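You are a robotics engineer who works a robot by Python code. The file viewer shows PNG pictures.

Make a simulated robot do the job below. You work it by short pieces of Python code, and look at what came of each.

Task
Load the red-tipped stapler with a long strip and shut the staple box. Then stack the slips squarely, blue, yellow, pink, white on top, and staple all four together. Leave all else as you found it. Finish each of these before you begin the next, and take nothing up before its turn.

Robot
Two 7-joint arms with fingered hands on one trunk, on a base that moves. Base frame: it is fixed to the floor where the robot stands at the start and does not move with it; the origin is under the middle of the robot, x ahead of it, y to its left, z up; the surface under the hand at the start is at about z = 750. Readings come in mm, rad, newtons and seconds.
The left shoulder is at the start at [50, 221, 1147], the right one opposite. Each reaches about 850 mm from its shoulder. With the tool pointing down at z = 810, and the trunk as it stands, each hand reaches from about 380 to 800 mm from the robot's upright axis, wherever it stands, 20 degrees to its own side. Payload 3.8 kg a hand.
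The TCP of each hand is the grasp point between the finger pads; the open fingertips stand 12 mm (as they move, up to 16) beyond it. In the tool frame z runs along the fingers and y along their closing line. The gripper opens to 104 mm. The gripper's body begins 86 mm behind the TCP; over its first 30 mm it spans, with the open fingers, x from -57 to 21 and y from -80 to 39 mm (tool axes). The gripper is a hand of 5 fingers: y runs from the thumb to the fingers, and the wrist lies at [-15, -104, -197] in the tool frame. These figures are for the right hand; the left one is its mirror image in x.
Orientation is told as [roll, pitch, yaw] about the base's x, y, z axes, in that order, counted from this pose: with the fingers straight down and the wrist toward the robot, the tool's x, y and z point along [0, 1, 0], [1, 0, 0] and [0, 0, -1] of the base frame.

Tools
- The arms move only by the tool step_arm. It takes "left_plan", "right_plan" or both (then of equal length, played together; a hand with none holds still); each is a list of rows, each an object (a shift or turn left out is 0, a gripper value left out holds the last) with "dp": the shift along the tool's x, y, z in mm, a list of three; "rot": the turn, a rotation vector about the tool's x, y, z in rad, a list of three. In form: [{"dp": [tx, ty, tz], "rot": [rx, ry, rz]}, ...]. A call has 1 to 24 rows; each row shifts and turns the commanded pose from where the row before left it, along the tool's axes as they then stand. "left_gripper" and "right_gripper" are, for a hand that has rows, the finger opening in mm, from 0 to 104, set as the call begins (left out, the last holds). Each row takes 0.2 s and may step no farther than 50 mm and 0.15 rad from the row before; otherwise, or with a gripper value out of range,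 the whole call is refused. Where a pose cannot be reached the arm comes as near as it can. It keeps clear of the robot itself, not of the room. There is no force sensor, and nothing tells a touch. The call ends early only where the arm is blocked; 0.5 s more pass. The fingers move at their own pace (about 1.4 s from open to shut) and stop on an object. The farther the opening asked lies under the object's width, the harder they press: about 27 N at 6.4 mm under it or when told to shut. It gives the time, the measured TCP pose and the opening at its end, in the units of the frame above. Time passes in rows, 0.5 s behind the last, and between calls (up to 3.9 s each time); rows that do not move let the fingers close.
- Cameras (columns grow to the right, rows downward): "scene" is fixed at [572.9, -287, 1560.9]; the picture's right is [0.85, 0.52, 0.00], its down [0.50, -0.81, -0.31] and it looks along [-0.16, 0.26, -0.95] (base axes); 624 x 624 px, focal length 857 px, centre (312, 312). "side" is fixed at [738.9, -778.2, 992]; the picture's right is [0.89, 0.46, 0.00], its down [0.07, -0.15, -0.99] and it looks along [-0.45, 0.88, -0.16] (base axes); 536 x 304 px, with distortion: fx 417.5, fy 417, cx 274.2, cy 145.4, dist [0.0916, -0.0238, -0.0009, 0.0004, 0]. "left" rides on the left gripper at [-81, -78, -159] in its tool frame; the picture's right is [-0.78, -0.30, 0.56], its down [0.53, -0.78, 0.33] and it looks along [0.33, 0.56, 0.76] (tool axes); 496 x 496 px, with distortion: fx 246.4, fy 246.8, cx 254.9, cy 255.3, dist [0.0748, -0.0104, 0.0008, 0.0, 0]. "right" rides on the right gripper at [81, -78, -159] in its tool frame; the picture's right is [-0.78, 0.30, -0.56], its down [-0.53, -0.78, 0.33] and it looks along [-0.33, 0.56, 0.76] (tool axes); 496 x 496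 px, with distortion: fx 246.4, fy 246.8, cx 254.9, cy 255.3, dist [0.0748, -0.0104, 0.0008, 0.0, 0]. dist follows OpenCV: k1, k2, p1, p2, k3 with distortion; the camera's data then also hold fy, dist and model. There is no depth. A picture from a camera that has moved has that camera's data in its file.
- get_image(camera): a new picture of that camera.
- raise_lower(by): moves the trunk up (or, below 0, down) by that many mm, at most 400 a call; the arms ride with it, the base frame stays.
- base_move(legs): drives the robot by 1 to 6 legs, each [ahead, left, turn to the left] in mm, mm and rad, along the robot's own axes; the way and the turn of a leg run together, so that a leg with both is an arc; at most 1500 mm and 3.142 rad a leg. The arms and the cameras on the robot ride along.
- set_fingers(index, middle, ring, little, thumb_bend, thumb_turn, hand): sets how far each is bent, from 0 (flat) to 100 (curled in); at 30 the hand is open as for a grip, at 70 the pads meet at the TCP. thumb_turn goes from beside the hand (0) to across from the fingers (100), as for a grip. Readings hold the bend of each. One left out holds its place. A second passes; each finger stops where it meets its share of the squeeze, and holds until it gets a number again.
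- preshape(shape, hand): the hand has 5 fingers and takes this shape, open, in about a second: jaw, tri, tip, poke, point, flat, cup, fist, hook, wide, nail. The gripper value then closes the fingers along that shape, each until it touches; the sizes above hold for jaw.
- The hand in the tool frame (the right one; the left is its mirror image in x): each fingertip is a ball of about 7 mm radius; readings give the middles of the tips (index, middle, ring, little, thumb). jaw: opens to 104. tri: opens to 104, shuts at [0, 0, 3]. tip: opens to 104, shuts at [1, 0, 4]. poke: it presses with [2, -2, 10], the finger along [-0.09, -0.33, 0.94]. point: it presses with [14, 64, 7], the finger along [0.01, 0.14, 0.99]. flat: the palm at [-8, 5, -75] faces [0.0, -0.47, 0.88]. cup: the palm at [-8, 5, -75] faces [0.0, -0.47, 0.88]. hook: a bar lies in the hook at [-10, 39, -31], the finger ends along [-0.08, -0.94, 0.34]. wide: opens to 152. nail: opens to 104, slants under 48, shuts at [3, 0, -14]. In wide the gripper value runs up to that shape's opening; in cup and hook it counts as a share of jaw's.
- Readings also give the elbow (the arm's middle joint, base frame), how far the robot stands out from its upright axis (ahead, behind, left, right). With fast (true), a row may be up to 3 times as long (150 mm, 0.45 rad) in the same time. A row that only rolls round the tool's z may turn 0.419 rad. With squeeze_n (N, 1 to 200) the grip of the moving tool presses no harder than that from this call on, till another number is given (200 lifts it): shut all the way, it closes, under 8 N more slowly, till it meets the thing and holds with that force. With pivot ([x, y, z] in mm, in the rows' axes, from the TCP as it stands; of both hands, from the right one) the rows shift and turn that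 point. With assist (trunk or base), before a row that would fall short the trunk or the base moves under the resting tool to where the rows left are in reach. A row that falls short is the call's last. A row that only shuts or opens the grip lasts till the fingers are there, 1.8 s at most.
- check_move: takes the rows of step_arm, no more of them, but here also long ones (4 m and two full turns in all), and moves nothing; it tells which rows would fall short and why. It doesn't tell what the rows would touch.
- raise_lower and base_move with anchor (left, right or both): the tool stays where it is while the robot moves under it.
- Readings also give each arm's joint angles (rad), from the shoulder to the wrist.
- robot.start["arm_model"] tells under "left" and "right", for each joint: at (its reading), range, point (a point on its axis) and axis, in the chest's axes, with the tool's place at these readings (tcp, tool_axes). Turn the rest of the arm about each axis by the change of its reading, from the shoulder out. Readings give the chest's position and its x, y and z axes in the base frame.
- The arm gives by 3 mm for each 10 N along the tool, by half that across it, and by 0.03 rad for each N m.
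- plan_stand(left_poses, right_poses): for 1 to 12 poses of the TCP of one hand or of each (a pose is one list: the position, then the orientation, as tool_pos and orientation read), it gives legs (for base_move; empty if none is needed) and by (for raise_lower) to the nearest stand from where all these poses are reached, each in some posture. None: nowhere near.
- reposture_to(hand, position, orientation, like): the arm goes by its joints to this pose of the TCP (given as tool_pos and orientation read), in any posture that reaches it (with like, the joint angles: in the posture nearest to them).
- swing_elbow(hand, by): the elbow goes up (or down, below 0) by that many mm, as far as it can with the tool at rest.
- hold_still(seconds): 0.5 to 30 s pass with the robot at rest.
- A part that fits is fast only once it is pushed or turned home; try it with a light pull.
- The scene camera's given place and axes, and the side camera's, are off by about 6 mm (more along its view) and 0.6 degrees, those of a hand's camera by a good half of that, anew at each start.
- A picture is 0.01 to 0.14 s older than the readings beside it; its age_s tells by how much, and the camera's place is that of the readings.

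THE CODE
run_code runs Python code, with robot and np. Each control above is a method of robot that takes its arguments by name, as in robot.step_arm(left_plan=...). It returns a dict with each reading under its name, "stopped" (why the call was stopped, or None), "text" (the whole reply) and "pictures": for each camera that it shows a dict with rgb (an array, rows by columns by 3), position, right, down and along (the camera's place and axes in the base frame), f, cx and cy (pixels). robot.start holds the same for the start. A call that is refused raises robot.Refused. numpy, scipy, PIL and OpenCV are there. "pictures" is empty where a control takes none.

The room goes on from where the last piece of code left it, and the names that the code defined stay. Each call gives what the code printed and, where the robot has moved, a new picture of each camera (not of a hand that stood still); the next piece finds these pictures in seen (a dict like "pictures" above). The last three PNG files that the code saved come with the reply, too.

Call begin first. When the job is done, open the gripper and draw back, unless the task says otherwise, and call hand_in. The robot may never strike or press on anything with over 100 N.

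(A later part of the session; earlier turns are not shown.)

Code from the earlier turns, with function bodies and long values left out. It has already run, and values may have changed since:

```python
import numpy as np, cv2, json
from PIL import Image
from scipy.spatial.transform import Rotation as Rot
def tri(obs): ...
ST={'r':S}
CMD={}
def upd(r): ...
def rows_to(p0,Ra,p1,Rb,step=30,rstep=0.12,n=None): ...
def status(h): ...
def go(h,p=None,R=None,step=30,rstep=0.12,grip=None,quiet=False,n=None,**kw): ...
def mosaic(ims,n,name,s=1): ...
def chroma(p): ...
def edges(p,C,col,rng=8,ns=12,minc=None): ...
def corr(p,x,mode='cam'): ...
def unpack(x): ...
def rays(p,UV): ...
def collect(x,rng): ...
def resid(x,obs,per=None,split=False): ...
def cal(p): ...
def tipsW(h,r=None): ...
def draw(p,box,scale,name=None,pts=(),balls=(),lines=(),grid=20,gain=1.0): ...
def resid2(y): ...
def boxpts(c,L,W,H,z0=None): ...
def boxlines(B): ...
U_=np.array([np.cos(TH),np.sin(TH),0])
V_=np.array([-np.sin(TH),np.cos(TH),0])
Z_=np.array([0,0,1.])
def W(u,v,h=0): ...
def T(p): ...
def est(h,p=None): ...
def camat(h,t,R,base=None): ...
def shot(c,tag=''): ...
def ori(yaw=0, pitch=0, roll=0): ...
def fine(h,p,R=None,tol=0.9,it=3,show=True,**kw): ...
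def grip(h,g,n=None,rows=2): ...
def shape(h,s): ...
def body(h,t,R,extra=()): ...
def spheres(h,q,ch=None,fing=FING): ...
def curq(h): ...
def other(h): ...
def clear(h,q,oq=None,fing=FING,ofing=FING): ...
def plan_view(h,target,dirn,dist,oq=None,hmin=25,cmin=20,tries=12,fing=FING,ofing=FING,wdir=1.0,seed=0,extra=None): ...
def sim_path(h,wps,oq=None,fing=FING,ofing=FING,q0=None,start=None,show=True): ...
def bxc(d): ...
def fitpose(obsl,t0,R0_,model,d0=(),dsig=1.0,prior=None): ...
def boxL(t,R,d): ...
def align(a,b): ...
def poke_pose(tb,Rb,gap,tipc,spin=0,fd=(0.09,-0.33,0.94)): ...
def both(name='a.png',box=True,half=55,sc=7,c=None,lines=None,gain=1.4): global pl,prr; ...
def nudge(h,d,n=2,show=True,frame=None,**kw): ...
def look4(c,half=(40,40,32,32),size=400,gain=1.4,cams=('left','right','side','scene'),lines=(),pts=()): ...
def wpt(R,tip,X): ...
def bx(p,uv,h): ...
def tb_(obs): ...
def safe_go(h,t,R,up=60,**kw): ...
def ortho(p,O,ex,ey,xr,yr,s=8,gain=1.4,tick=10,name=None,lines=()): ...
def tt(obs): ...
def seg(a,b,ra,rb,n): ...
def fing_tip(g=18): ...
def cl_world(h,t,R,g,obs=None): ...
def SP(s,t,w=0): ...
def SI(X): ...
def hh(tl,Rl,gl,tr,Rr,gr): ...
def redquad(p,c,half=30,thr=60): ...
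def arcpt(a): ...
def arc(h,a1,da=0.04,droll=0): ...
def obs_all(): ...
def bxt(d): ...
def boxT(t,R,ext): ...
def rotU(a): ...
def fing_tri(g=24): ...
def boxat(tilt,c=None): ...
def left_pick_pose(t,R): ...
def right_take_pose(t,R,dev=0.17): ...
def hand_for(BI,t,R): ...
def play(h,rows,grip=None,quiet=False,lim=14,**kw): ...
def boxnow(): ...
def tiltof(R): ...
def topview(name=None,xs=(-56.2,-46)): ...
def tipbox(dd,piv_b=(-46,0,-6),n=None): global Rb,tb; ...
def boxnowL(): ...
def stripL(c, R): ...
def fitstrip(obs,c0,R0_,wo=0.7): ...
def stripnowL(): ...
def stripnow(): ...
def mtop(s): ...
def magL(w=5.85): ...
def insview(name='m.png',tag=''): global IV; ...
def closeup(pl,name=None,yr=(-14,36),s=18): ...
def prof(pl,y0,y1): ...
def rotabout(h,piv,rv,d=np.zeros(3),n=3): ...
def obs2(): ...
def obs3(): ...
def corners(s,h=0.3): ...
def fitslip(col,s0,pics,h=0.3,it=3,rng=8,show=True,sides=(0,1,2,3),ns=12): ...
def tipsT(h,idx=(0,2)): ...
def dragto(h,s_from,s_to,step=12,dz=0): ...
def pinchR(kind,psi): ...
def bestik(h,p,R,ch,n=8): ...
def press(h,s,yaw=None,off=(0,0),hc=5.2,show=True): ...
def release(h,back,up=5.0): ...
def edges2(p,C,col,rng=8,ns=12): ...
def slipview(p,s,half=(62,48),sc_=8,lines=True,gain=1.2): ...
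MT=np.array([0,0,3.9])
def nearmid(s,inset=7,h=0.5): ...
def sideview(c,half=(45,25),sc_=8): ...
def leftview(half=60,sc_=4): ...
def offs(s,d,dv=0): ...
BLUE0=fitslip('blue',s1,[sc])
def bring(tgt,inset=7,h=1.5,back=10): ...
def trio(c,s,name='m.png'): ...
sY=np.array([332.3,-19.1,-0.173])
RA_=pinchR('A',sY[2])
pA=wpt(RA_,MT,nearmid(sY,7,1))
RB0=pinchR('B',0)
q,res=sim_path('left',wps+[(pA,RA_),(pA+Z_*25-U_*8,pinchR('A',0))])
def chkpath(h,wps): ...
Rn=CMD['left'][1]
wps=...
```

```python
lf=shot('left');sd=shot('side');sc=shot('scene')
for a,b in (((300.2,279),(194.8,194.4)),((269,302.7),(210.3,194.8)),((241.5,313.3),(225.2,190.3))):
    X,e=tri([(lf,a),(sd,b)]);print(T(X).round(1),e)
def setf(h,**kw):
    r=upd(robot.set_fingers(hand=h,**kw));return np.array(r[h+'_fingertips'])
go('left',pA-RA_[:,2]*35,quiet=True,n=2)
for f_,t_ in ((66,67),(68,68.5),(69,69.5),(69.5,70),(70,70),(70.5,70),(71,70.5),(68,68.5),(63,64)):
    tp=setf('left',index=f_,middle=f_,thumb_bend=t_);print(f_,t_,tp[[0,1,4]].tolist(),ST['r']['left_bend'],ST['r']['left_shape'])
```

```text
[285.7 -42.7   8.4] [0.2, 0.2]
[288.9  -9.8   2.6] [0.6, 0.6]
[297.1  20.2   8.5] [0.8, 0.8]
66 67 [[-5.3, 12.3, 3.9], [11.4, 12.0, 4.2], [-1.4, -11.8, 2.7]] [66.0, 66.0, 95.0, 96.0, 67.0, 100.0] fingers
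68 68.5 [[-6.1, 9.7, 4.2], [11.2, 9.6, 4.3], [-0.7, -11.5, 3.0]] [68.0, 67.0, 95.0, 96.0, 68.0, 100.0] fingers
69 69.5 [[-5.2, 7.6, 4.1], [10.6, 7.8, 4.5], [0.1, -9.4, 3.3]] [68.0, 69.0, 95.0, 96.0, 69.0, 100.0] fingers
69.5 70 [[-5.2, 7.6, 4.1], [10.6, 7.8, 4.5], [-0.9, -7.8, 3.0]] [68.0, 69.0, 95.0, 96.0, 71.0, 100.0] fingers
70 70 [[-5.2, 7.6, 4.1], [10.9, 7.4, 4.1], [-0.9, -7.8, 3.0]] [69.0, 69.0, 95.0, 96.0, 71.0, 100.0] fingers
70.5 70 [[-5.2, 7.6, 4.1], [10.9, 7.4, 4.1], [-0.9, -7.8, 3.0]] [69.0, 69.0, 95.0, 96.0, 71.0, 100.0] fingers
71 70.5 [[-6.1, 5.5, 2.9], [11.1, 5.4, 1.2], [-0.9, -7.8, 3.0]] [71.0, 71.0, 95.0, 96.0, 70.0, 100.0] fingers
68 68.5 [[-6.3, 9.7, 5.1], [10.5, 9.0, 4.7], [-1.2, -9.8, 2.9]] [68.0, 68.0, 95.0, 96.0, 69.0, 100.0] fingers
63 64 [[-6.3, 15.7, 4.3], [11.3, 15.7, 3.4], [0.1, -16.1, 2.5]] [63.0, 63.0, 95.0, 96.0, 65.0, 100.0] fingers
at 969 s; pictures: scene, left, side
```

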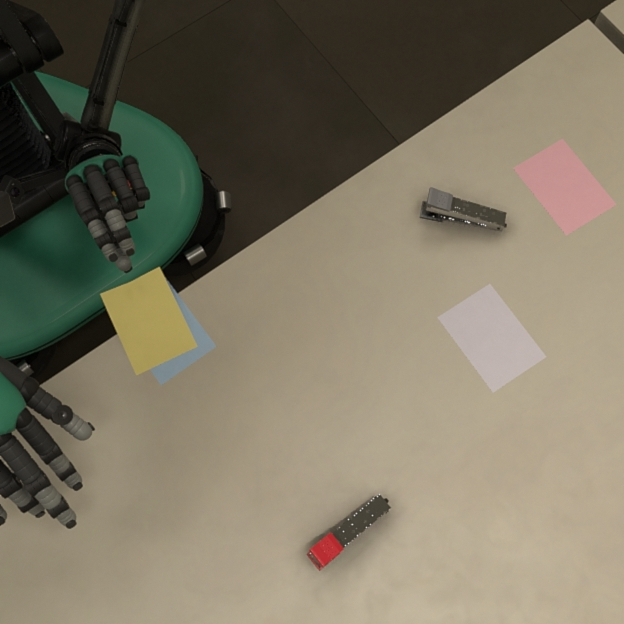

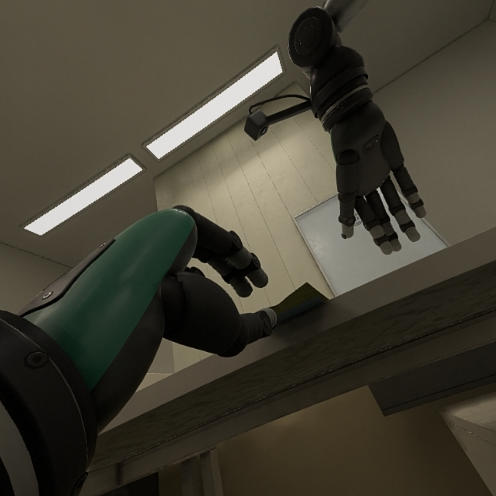

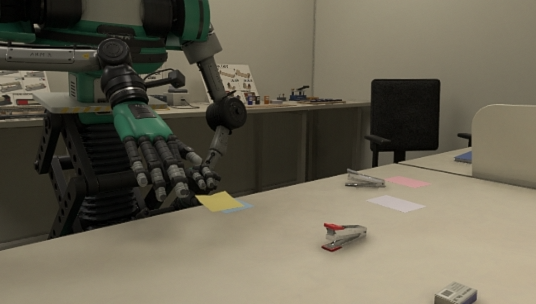

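```python
shape('left','tri');grip('left',16,200,rows=5)
KK=W(287.8,-10.3,2.0)
pA=wpt(RA_,MT,KK+RA_[:,2]*6.5)
fine('left',pA-RA_[:,2]*12,RA_,step=8,show=False)
fine('left',pA,RA_,step=3,tol=0.7)
grip('left',5,rows=3)
a=leftview(45,6)
grip('left',0.6,rows=4)
b=leftview(45,6)
sc=trio(W(310,-12,0),BLUE0);mosaic([a,b],2,'a.png')
print(tipsT('left',(0,1,4))[0])
```

```text
left gap 15.5 tips [[-8.2, 14.9, 3.8], [9.2, 15.3, 4.2], [25.6, -6.7, -55.3], [35.9, -8.6, -61.6], [0.0, -16.8, 2.6]] bend [64.0, 64.0, 95.0, 96.0, 64.0, 100.0]
left at [291.193  -8.927   2.823] err [0.832 1.821 0.823] 0.007 k 3 gap 15.4 q [ 0.42  0.33 -1.36  1.1   1.12  1.56 -0.63]
left gap 3.5 tips [[-9.2, 10.7, 3.1], [8.5, 9.4, 4.3], [24.6, -8.1, -54.6], [36.1, -8.1, -60.9], [0.5, -10.0, 2.5]] bend [67.0, 68.0, 95.0, 96.0, 69.0, 100.0]
left gap 0.3 tips [[-11.3, 3.5, 3.6], [9.7, -1.2, 1.3], [24.9, -6.3, -61.6], [36.1, -6.9, -67.8], [-2.1, -3.1, 1.6]] bend [69.0, 73.0, 100.0, 100.0, 70.0, 100.0]
[[292.8 -20.8   6.5]
 [294.3   0.2   1.7]
 [292.5 -11.5  -0.2]]
at 981 s; pictures: scene, left, side, m.png, a.png
```

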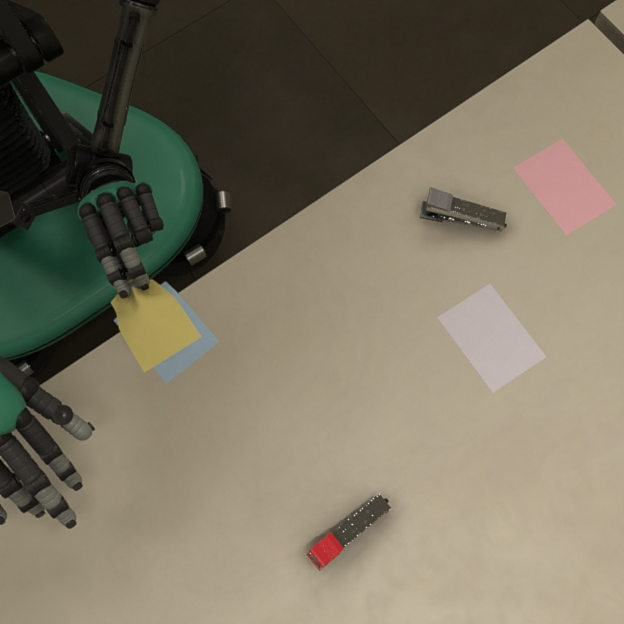

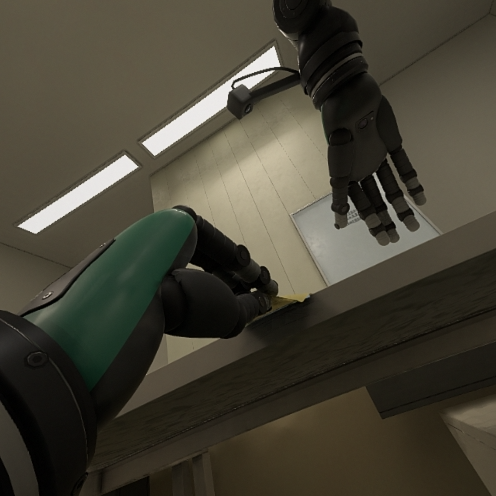

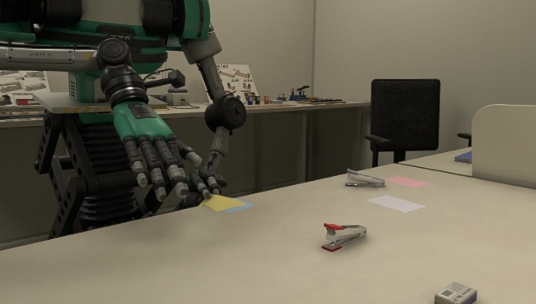

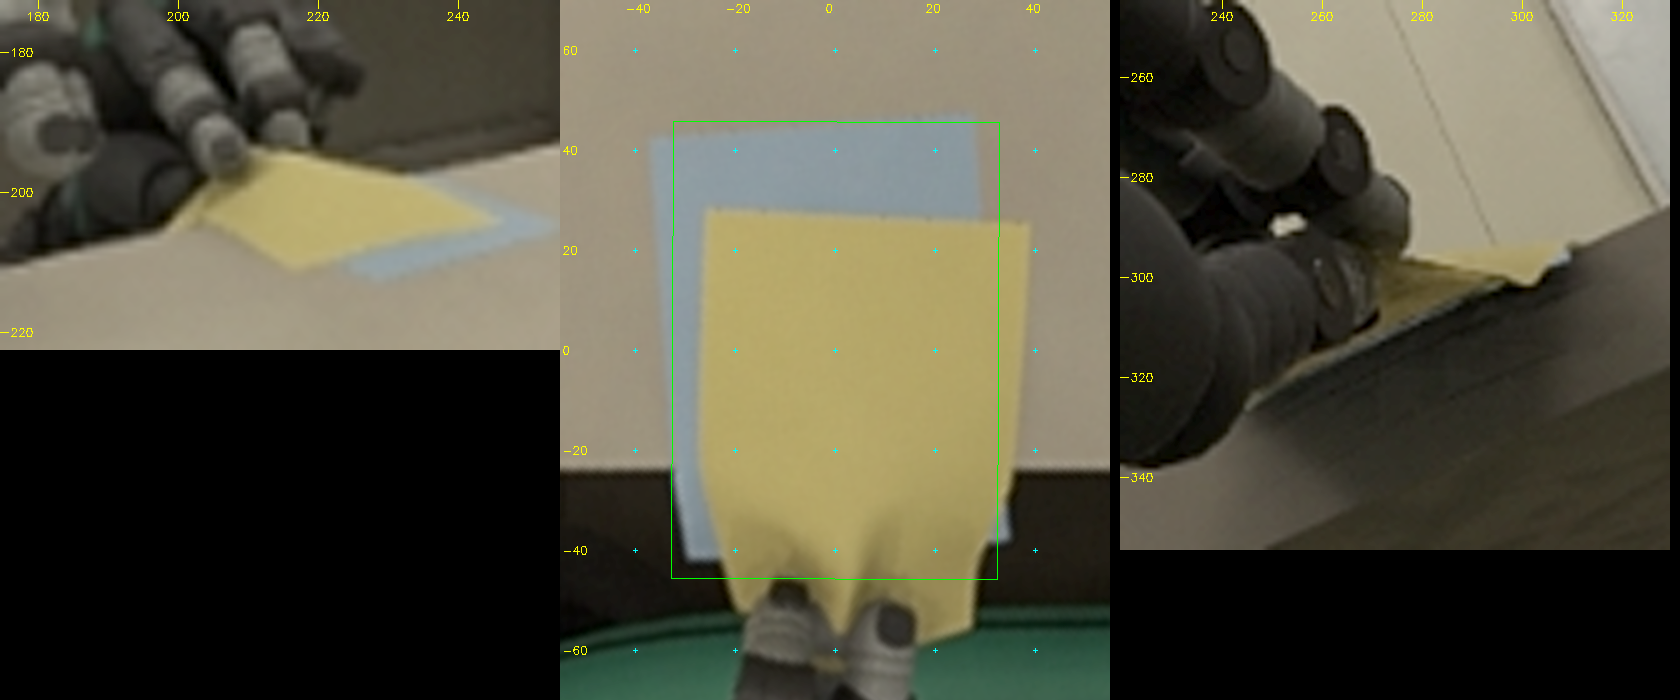

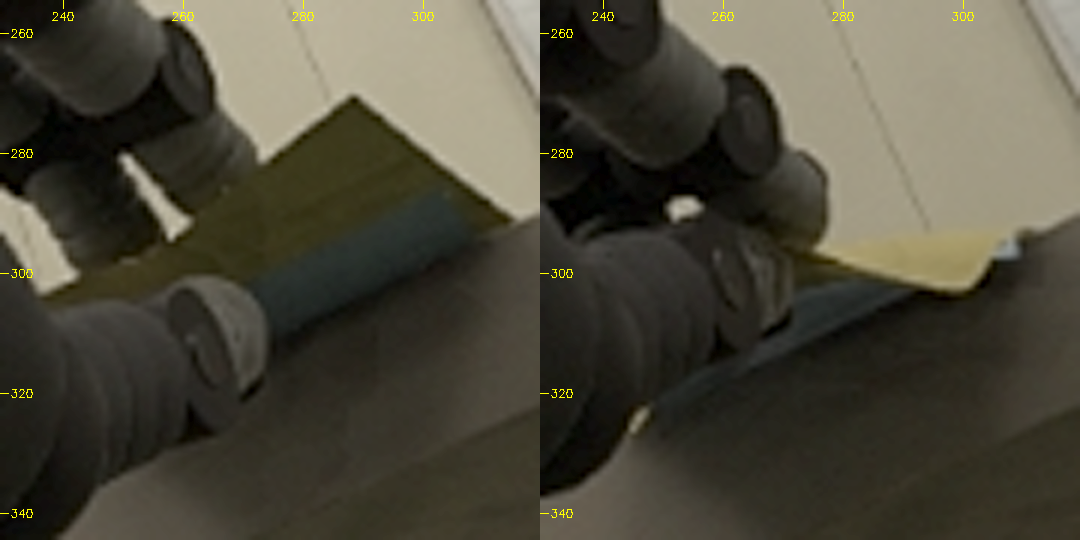

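```python
grip('left',6,rows=4)
sc=trio(W(310,-12,0),BLUE0)
print(tipsT('left',(0,1,4))[0])
```

```text
left gap 5.7 tips [[-9.8, 10.0, 4.1], [8.1, 10.2, 4.2], [25.0, -7.3, -55.2], [36.7, -8.4, -61.7], [-0.3, -10.8, 2.7]] bend [68.0, 67.0, 95.0, 96.0, 68.0, 100.0]
[[293.5 -19.2  12.9]
 [296.8  -1.6  13. ]
 [293.8  -9.7  -7.9]]
at 983 s; pictures: scene, left, side, m.png
```

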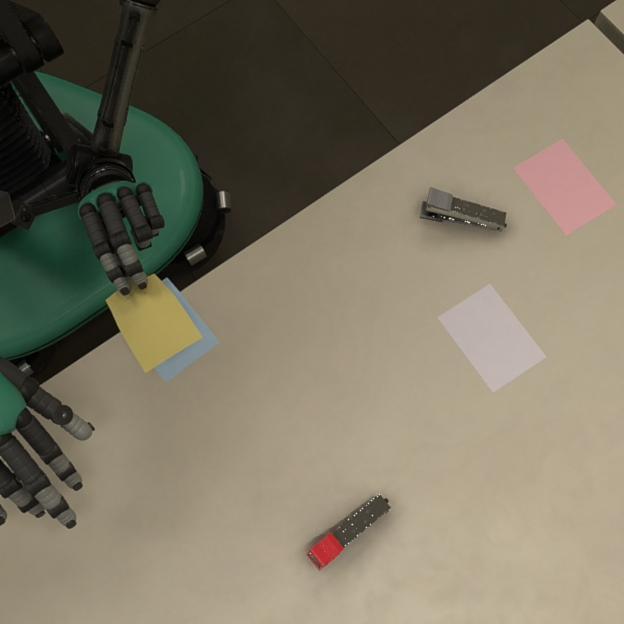

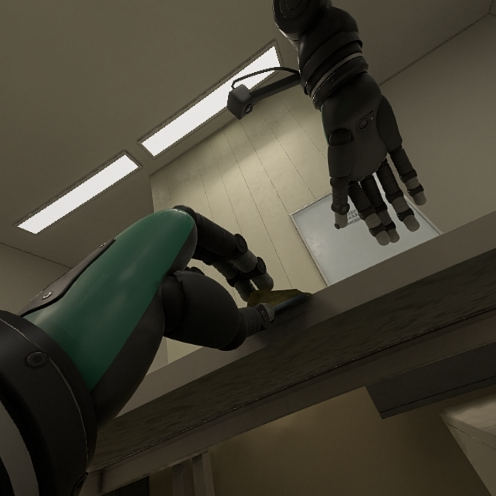

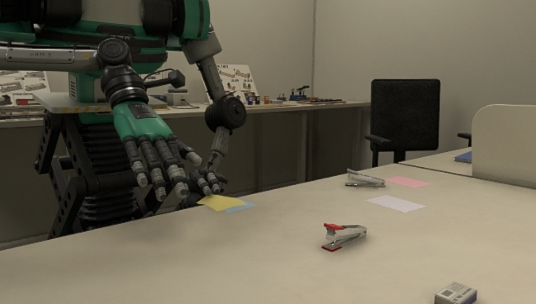

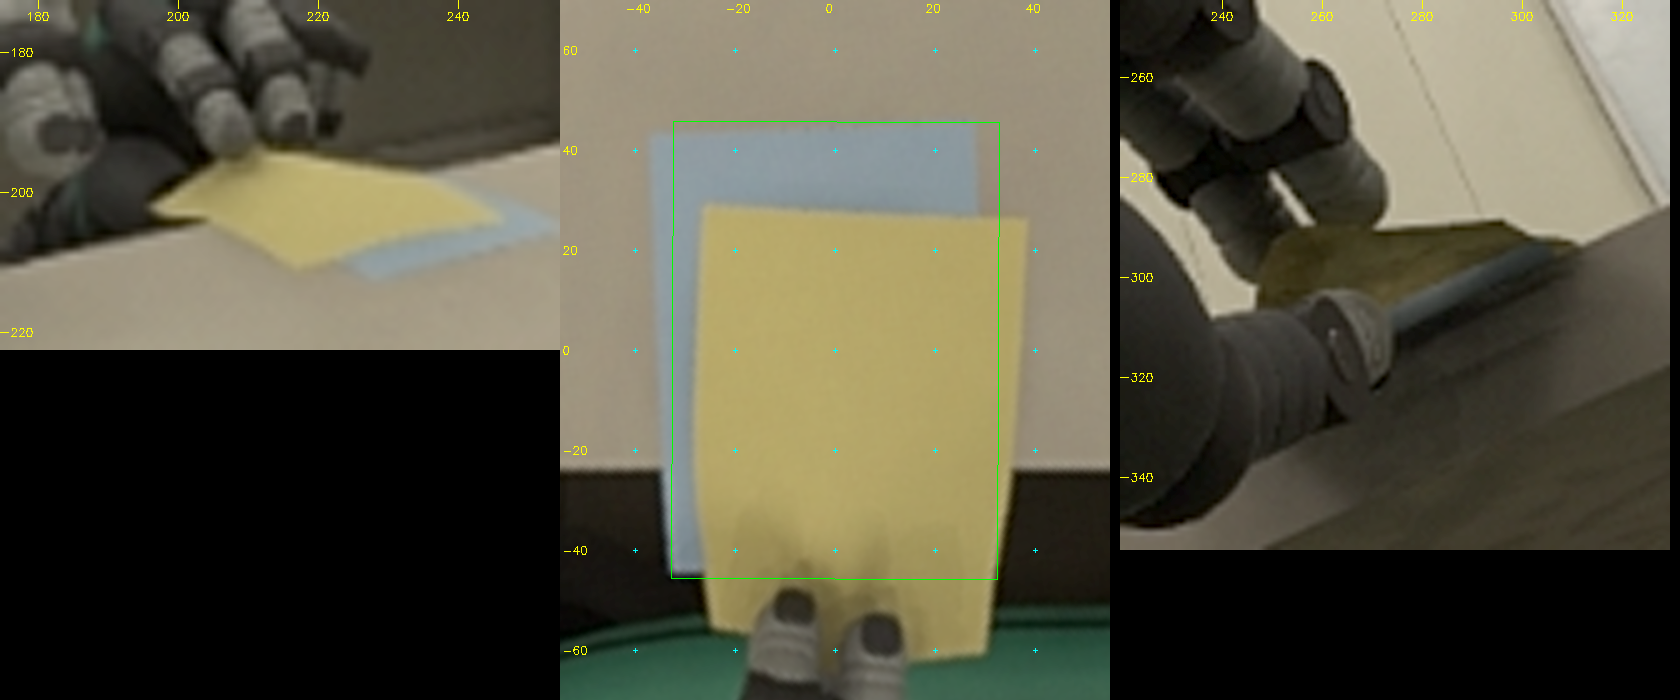

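```python
setf('left',index=60,middle=60)
a=leftview(45,6)
setf('left',thumb_bend=64)
b=leftview(45,6)
go('left',CMD['left'][0]-RA_[:,2]*30,quiet=True,step=5)
c=leftview(45,6)
sc=trio(W(310,-12,0),BLUE0);mosaic([a,b,c],3,'a.png')
```

```text
at 986 s; pictures: scene, left, side, m.png, a.png
```

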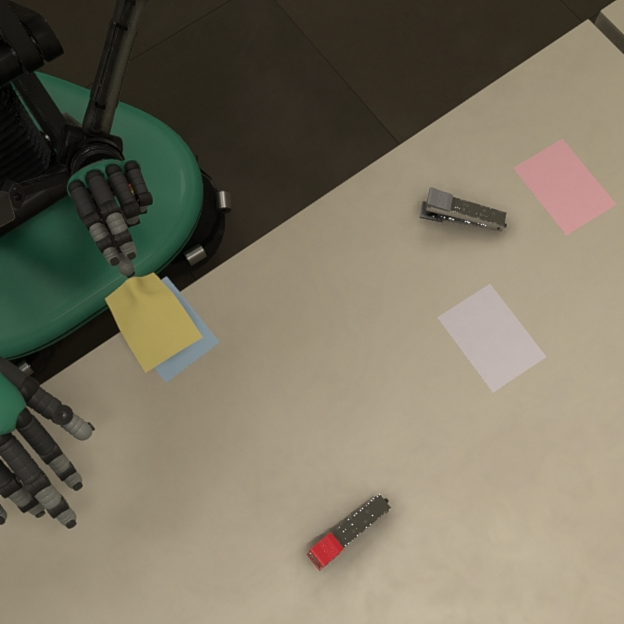

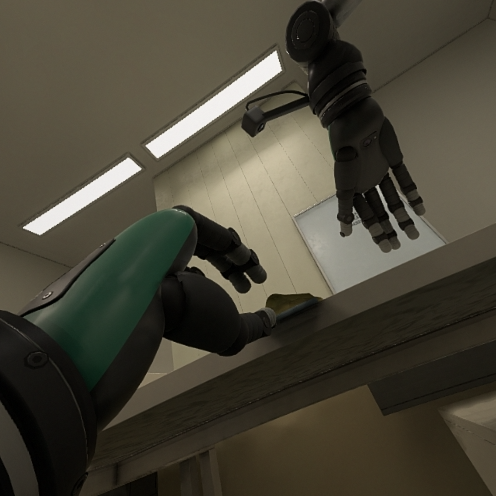

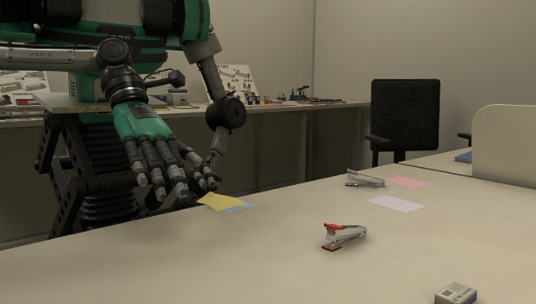

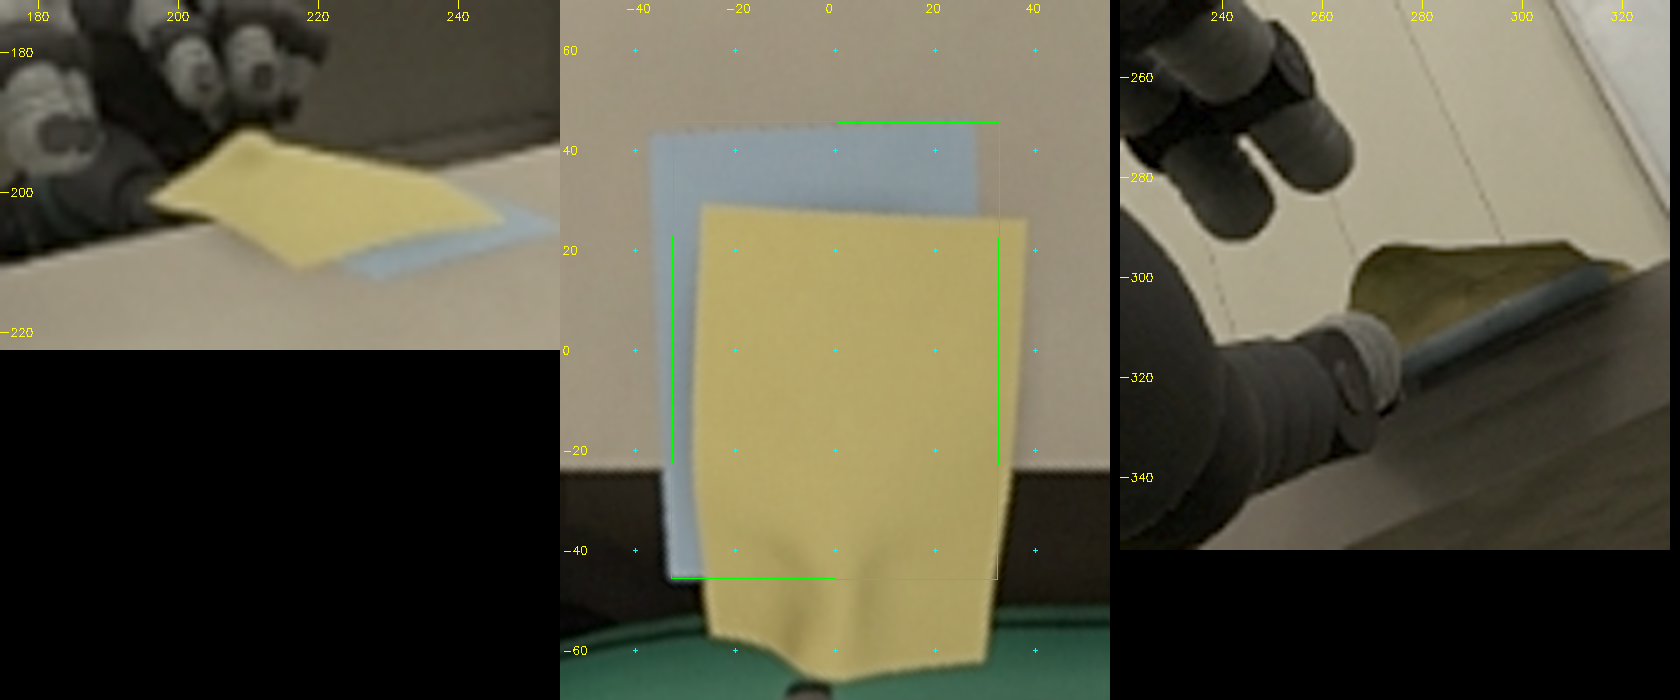

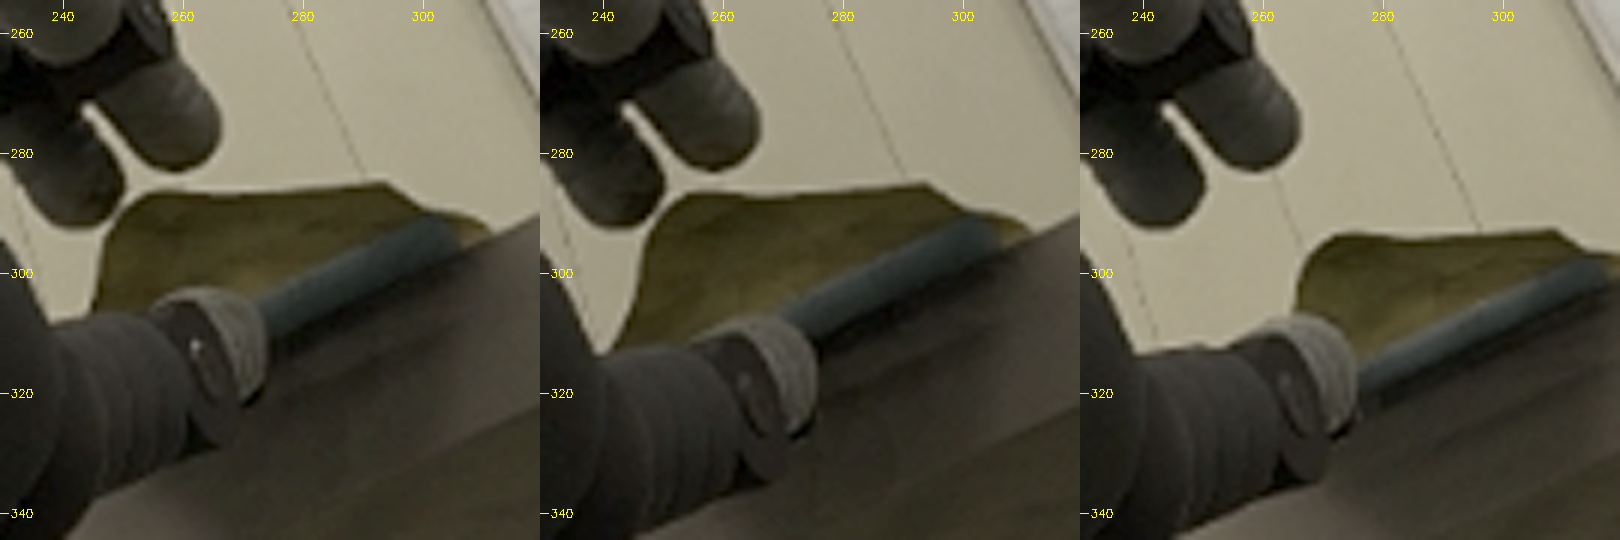

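```python
RB0=pinchR('B',0)
rr=lambda a:Rot.from_rotvec(-U_*a).as_matrix()@RB0
wps=[(W(230,40,10),RA_),(W(235,120,60),pinchR('A',0)),(W(235,120,60),rr(2)),(W(235,120,60),rr(1)),(W(235,120,60),RB0),(W(240,20,10),RB0),(W(255,-12,3),RB0)]
chkpath('left',wps)
for p,R in wps: go('left',p,R,quiet=True,step=20,rstep=0.11)
status('left')
sc=trio(W(310,-12,0),BLUE0)
```

```text
18 left hand would fall short: row 12, 13, 14, 15, 16, 17, 18 (row 12: joint 7 at its end (1 is at the shoulder); short by 1.0 mm and 0.279 rad; another posture of the arm reaches the last pose; with assist the robot looks for a place from which the rows are in reach)
left fingertips at the last pose, as now bent (base frame): [[237.0, -105.0, 732.0], [231.0, -121.0, 733.0], [171.0, -111.0, 760.0], [160.0, -118.0, 761.0], [234.0, -110.0, 768.0]]
left t 999.4 pos [ 231.2 -109.9  751.5] ori [ 1.608  1.566 -1.928] err [ 0.286 -1.053 -1.   ] [-0.004  0.002 -0.001] gap 20.7 q [-0.14  0.21 -0.79  1.98 -0.78 -1.02 -2.15] stop None
at 999 s; pictures: scene, left, side, m.png
```

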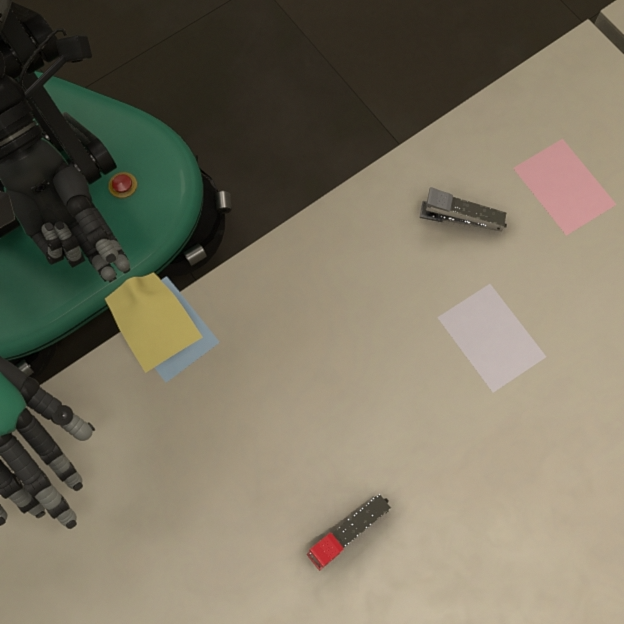

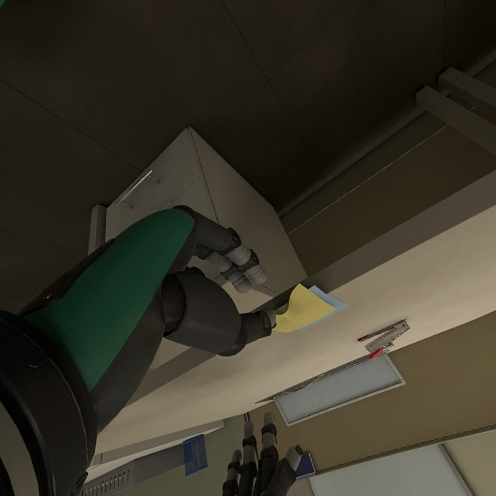

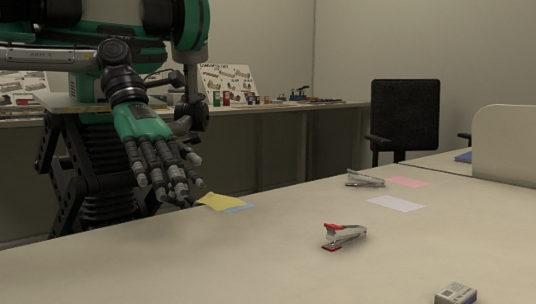

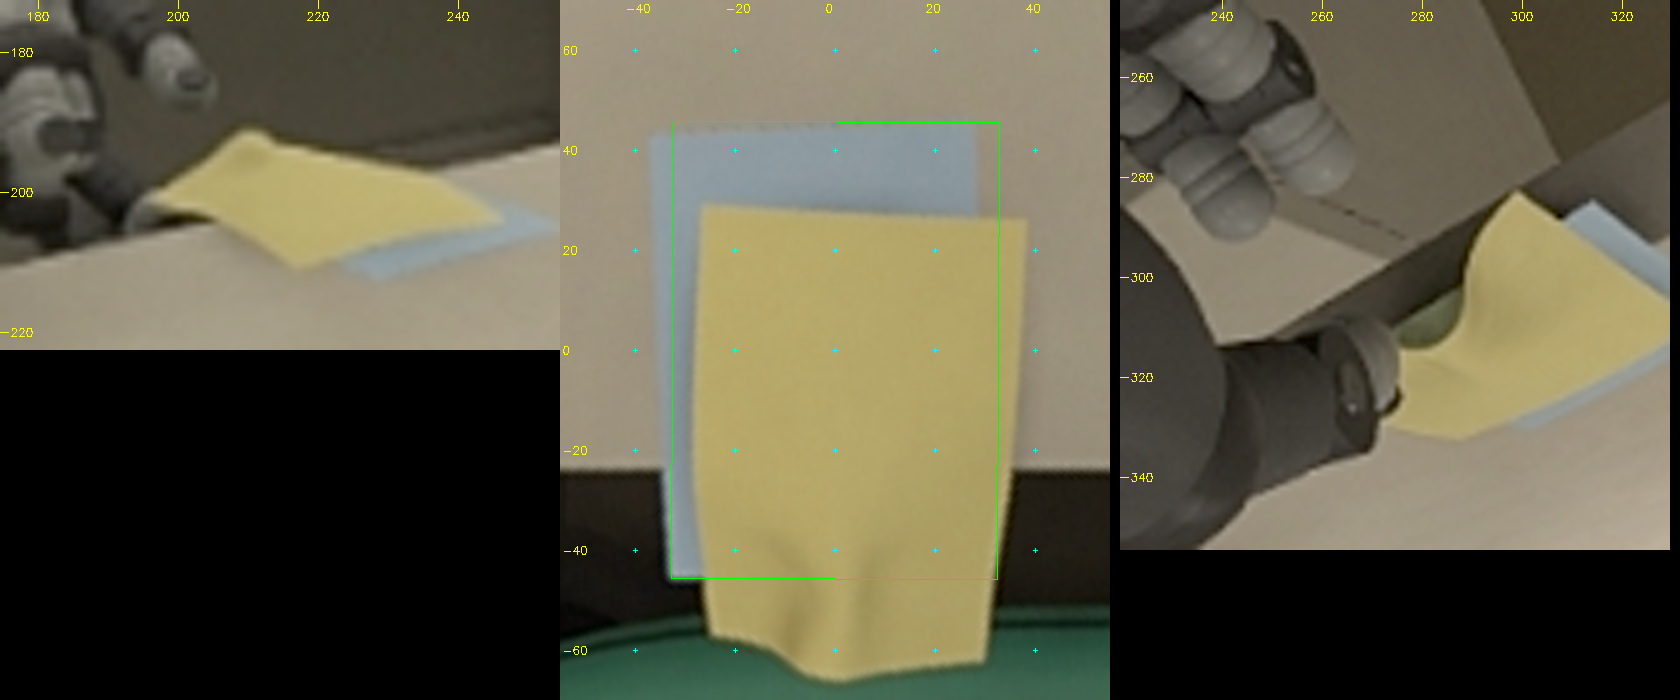

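```python
def edgeview(s=None,u0=287,v0=-14,back=True,name=None):
    p0,Ra=CMD['left'];t0=T(p0)
    go('left',W(min(t0[0],u0-35),t0[1],t0[2]),quiet=True,step=8)
    go('left',W(u0-35,v0-75,-60),RB0,quiet=True,step=20)
    go('left',W(u0-8,v0-78,-64),RB0,quiet=True,step=15)
    p=shot('left')
    if back:
        go('left',W(u0-35,v0-75,-60),RB0,quiet=True,step=15)
        go('left',W(u0-35,t0[1],t0[2]),Ra,quiet=True,step=20)
    return p,ortho(p,W(u0,v0,0),-V_,Z_,(-45,45),(-15,25),s=12,gain=1.5,tick=5)
wps=[(W(252,-12,3),RB0),(W(252,-89,-60),RB0),(W(279,-92,-64),RB0)]
chkpath('left',wps);sim_path('left',wps)
p,im=edgeview();Image.fromarray(im).save('a.png');Image.fromarray(p['rgb']).resize((992,992),Image.LANCZOS).save('b.png')
```

```text
4 every row is in reach
left fingertips at the last pose, as now bent (base frame): [[228.0, -189.0, 666.0], [221.0, -204.0, 666.0], [162.0, -194.0, 693.0], [151.0, -202.0, 694.0], [225.0, -194.0, 701.0]]
  leg: ikerr 0.0 0.000 margin 0.53 clear 158 h -48 [-0.04  0.29 -0.89  1.98 -0.75 -1.11 -2.06]
  leg: ikerr 0.0 0.000 margin 0.51 clear 143 h -111 [ 0.12  0.11 -1.07  1.58 -0.86 -1.11 -1.81]
  leg: ikerr 0.0 0.000 margin 0.50 clear 131 h -115 [ 0.22  0.1  -1.1   1.5  -0.79 -1.11 -1.79]
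at 1005 s; pictures: scene, left, side, a.png, b.png
```

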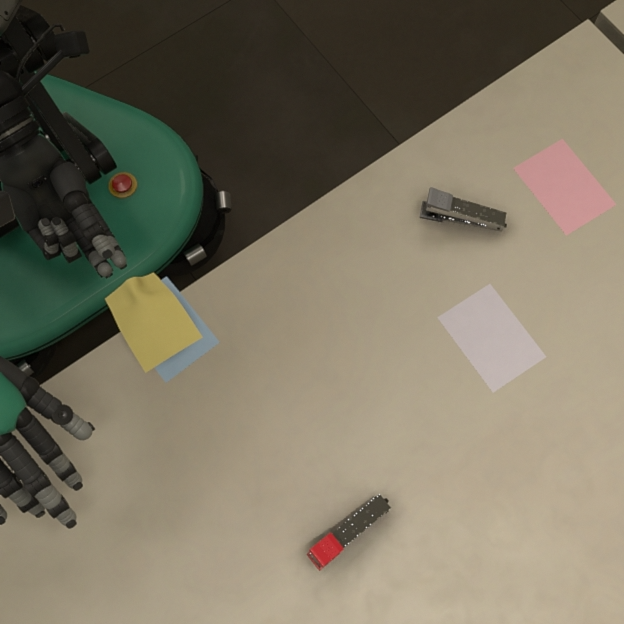

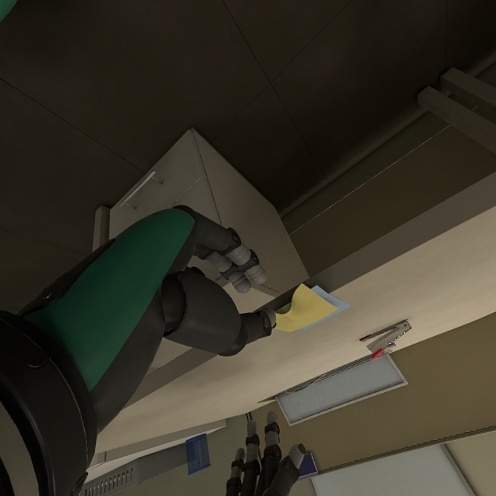

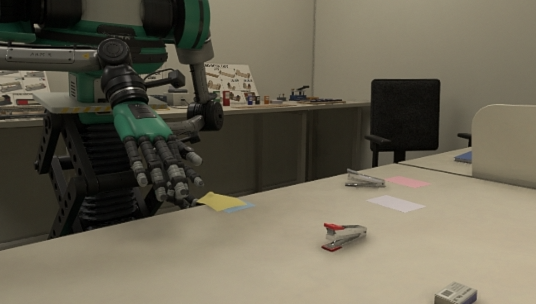

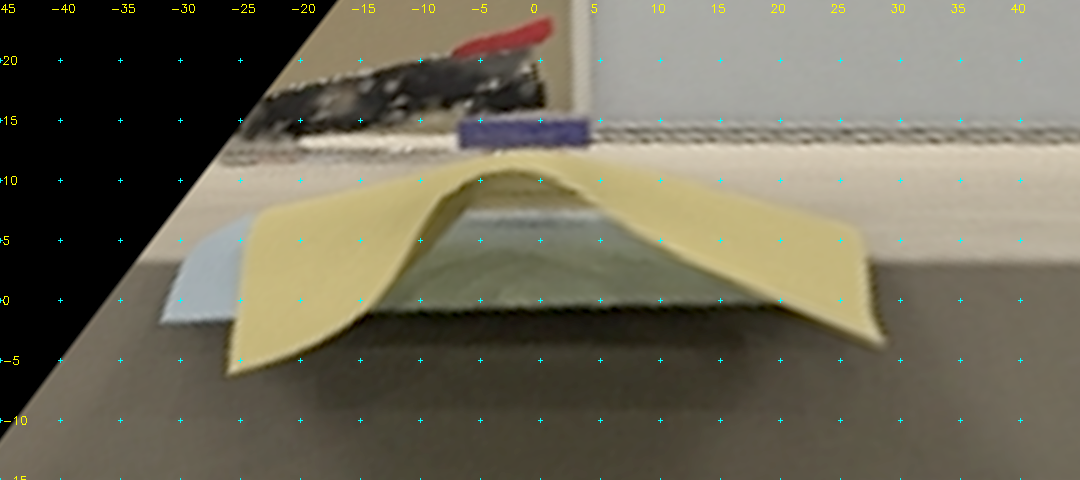

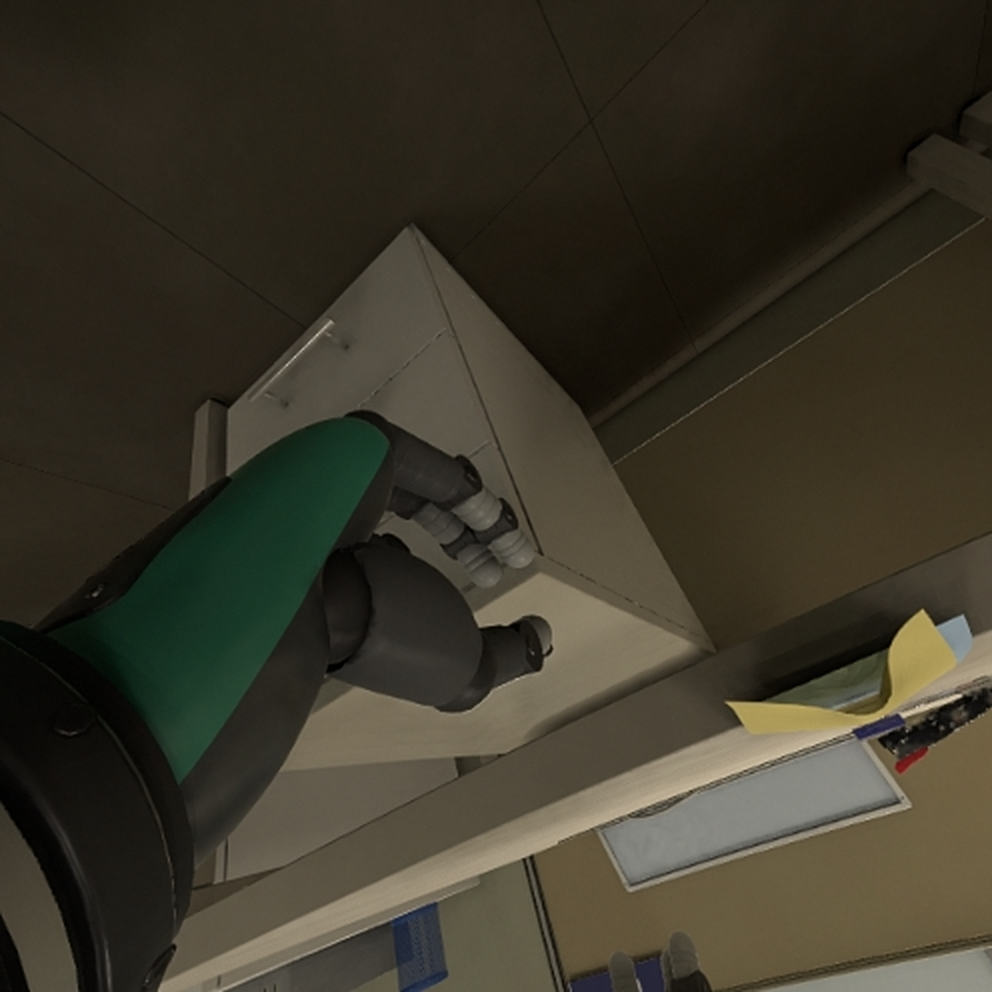

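```python
upd(robot.step_arm(left_plan=[{'dp':[0,0,0]}],squeeze_n=8))
print(setf('left',index=62,middle=62,thumb_bend=61)[[0,1,4]].tolist())
TH=np.array([-0.5,0,3.3])
def bend_at(u,v,h,steps,psi=0,du=0):
    R=pinchR('B',psi);pp=wpt(R,TH,W(u,v,h))
    fine('left',pp-U_*22,R,step=10,show=False)
    fine('left',pp,R,step=4,tol=0.8)
    ims=[leftview(45,5)]
    for a,b,c in steps:
        print((a,b,c),setf('left',index=a,middle=b,thumb_bend=c)[[0,1,4]].tolist());ims.append(leftview(45,5))
    if du: go('left',CMD['left'][0]+U_*du,quiet=True,n=3)
    sdv=sideview(W(310,-12,0),half=(40,25),sc_=6)
    return ims+[sdv]
ims=bend_at(295,-11.5,3,[(67,67,66),(69,69,69),(70,70,70)])
mosaic(ims,3,'a.png')
sc=trio(W(310,-12,0),BLUE0)
```

```text
[[-6.0, 17.2, 4.1], [10.8, 17.1, 3.8], [1.1, -19.2, 3.3]]
left at [291.909 -11.613   3.282] err [0.209 0.387 0.282] 0.004 k 2 gap 22.7 q [ 0.08  0.28 -0.87  1.91 -0.64 -1.1  -2.08]
(67, 67, 66) [[-5.3, 10.8, 4.3], [11.5, 11.2, 3.7], [0.5, -13.6, 2.3]]
(69, 69, 69) [[-6.1, 9.2, 4.4], [11.5, 7.6, 4.0], [-0.6, -10.5, 3.3]]
(70, 70, 70) [[-6.1, 7.6, 4.4], [11.5, 7.6, 4.0], [0.6, -7.7, 3.0]]
at 1015 s; pictures: scene, left, side, a.png, m.png
```

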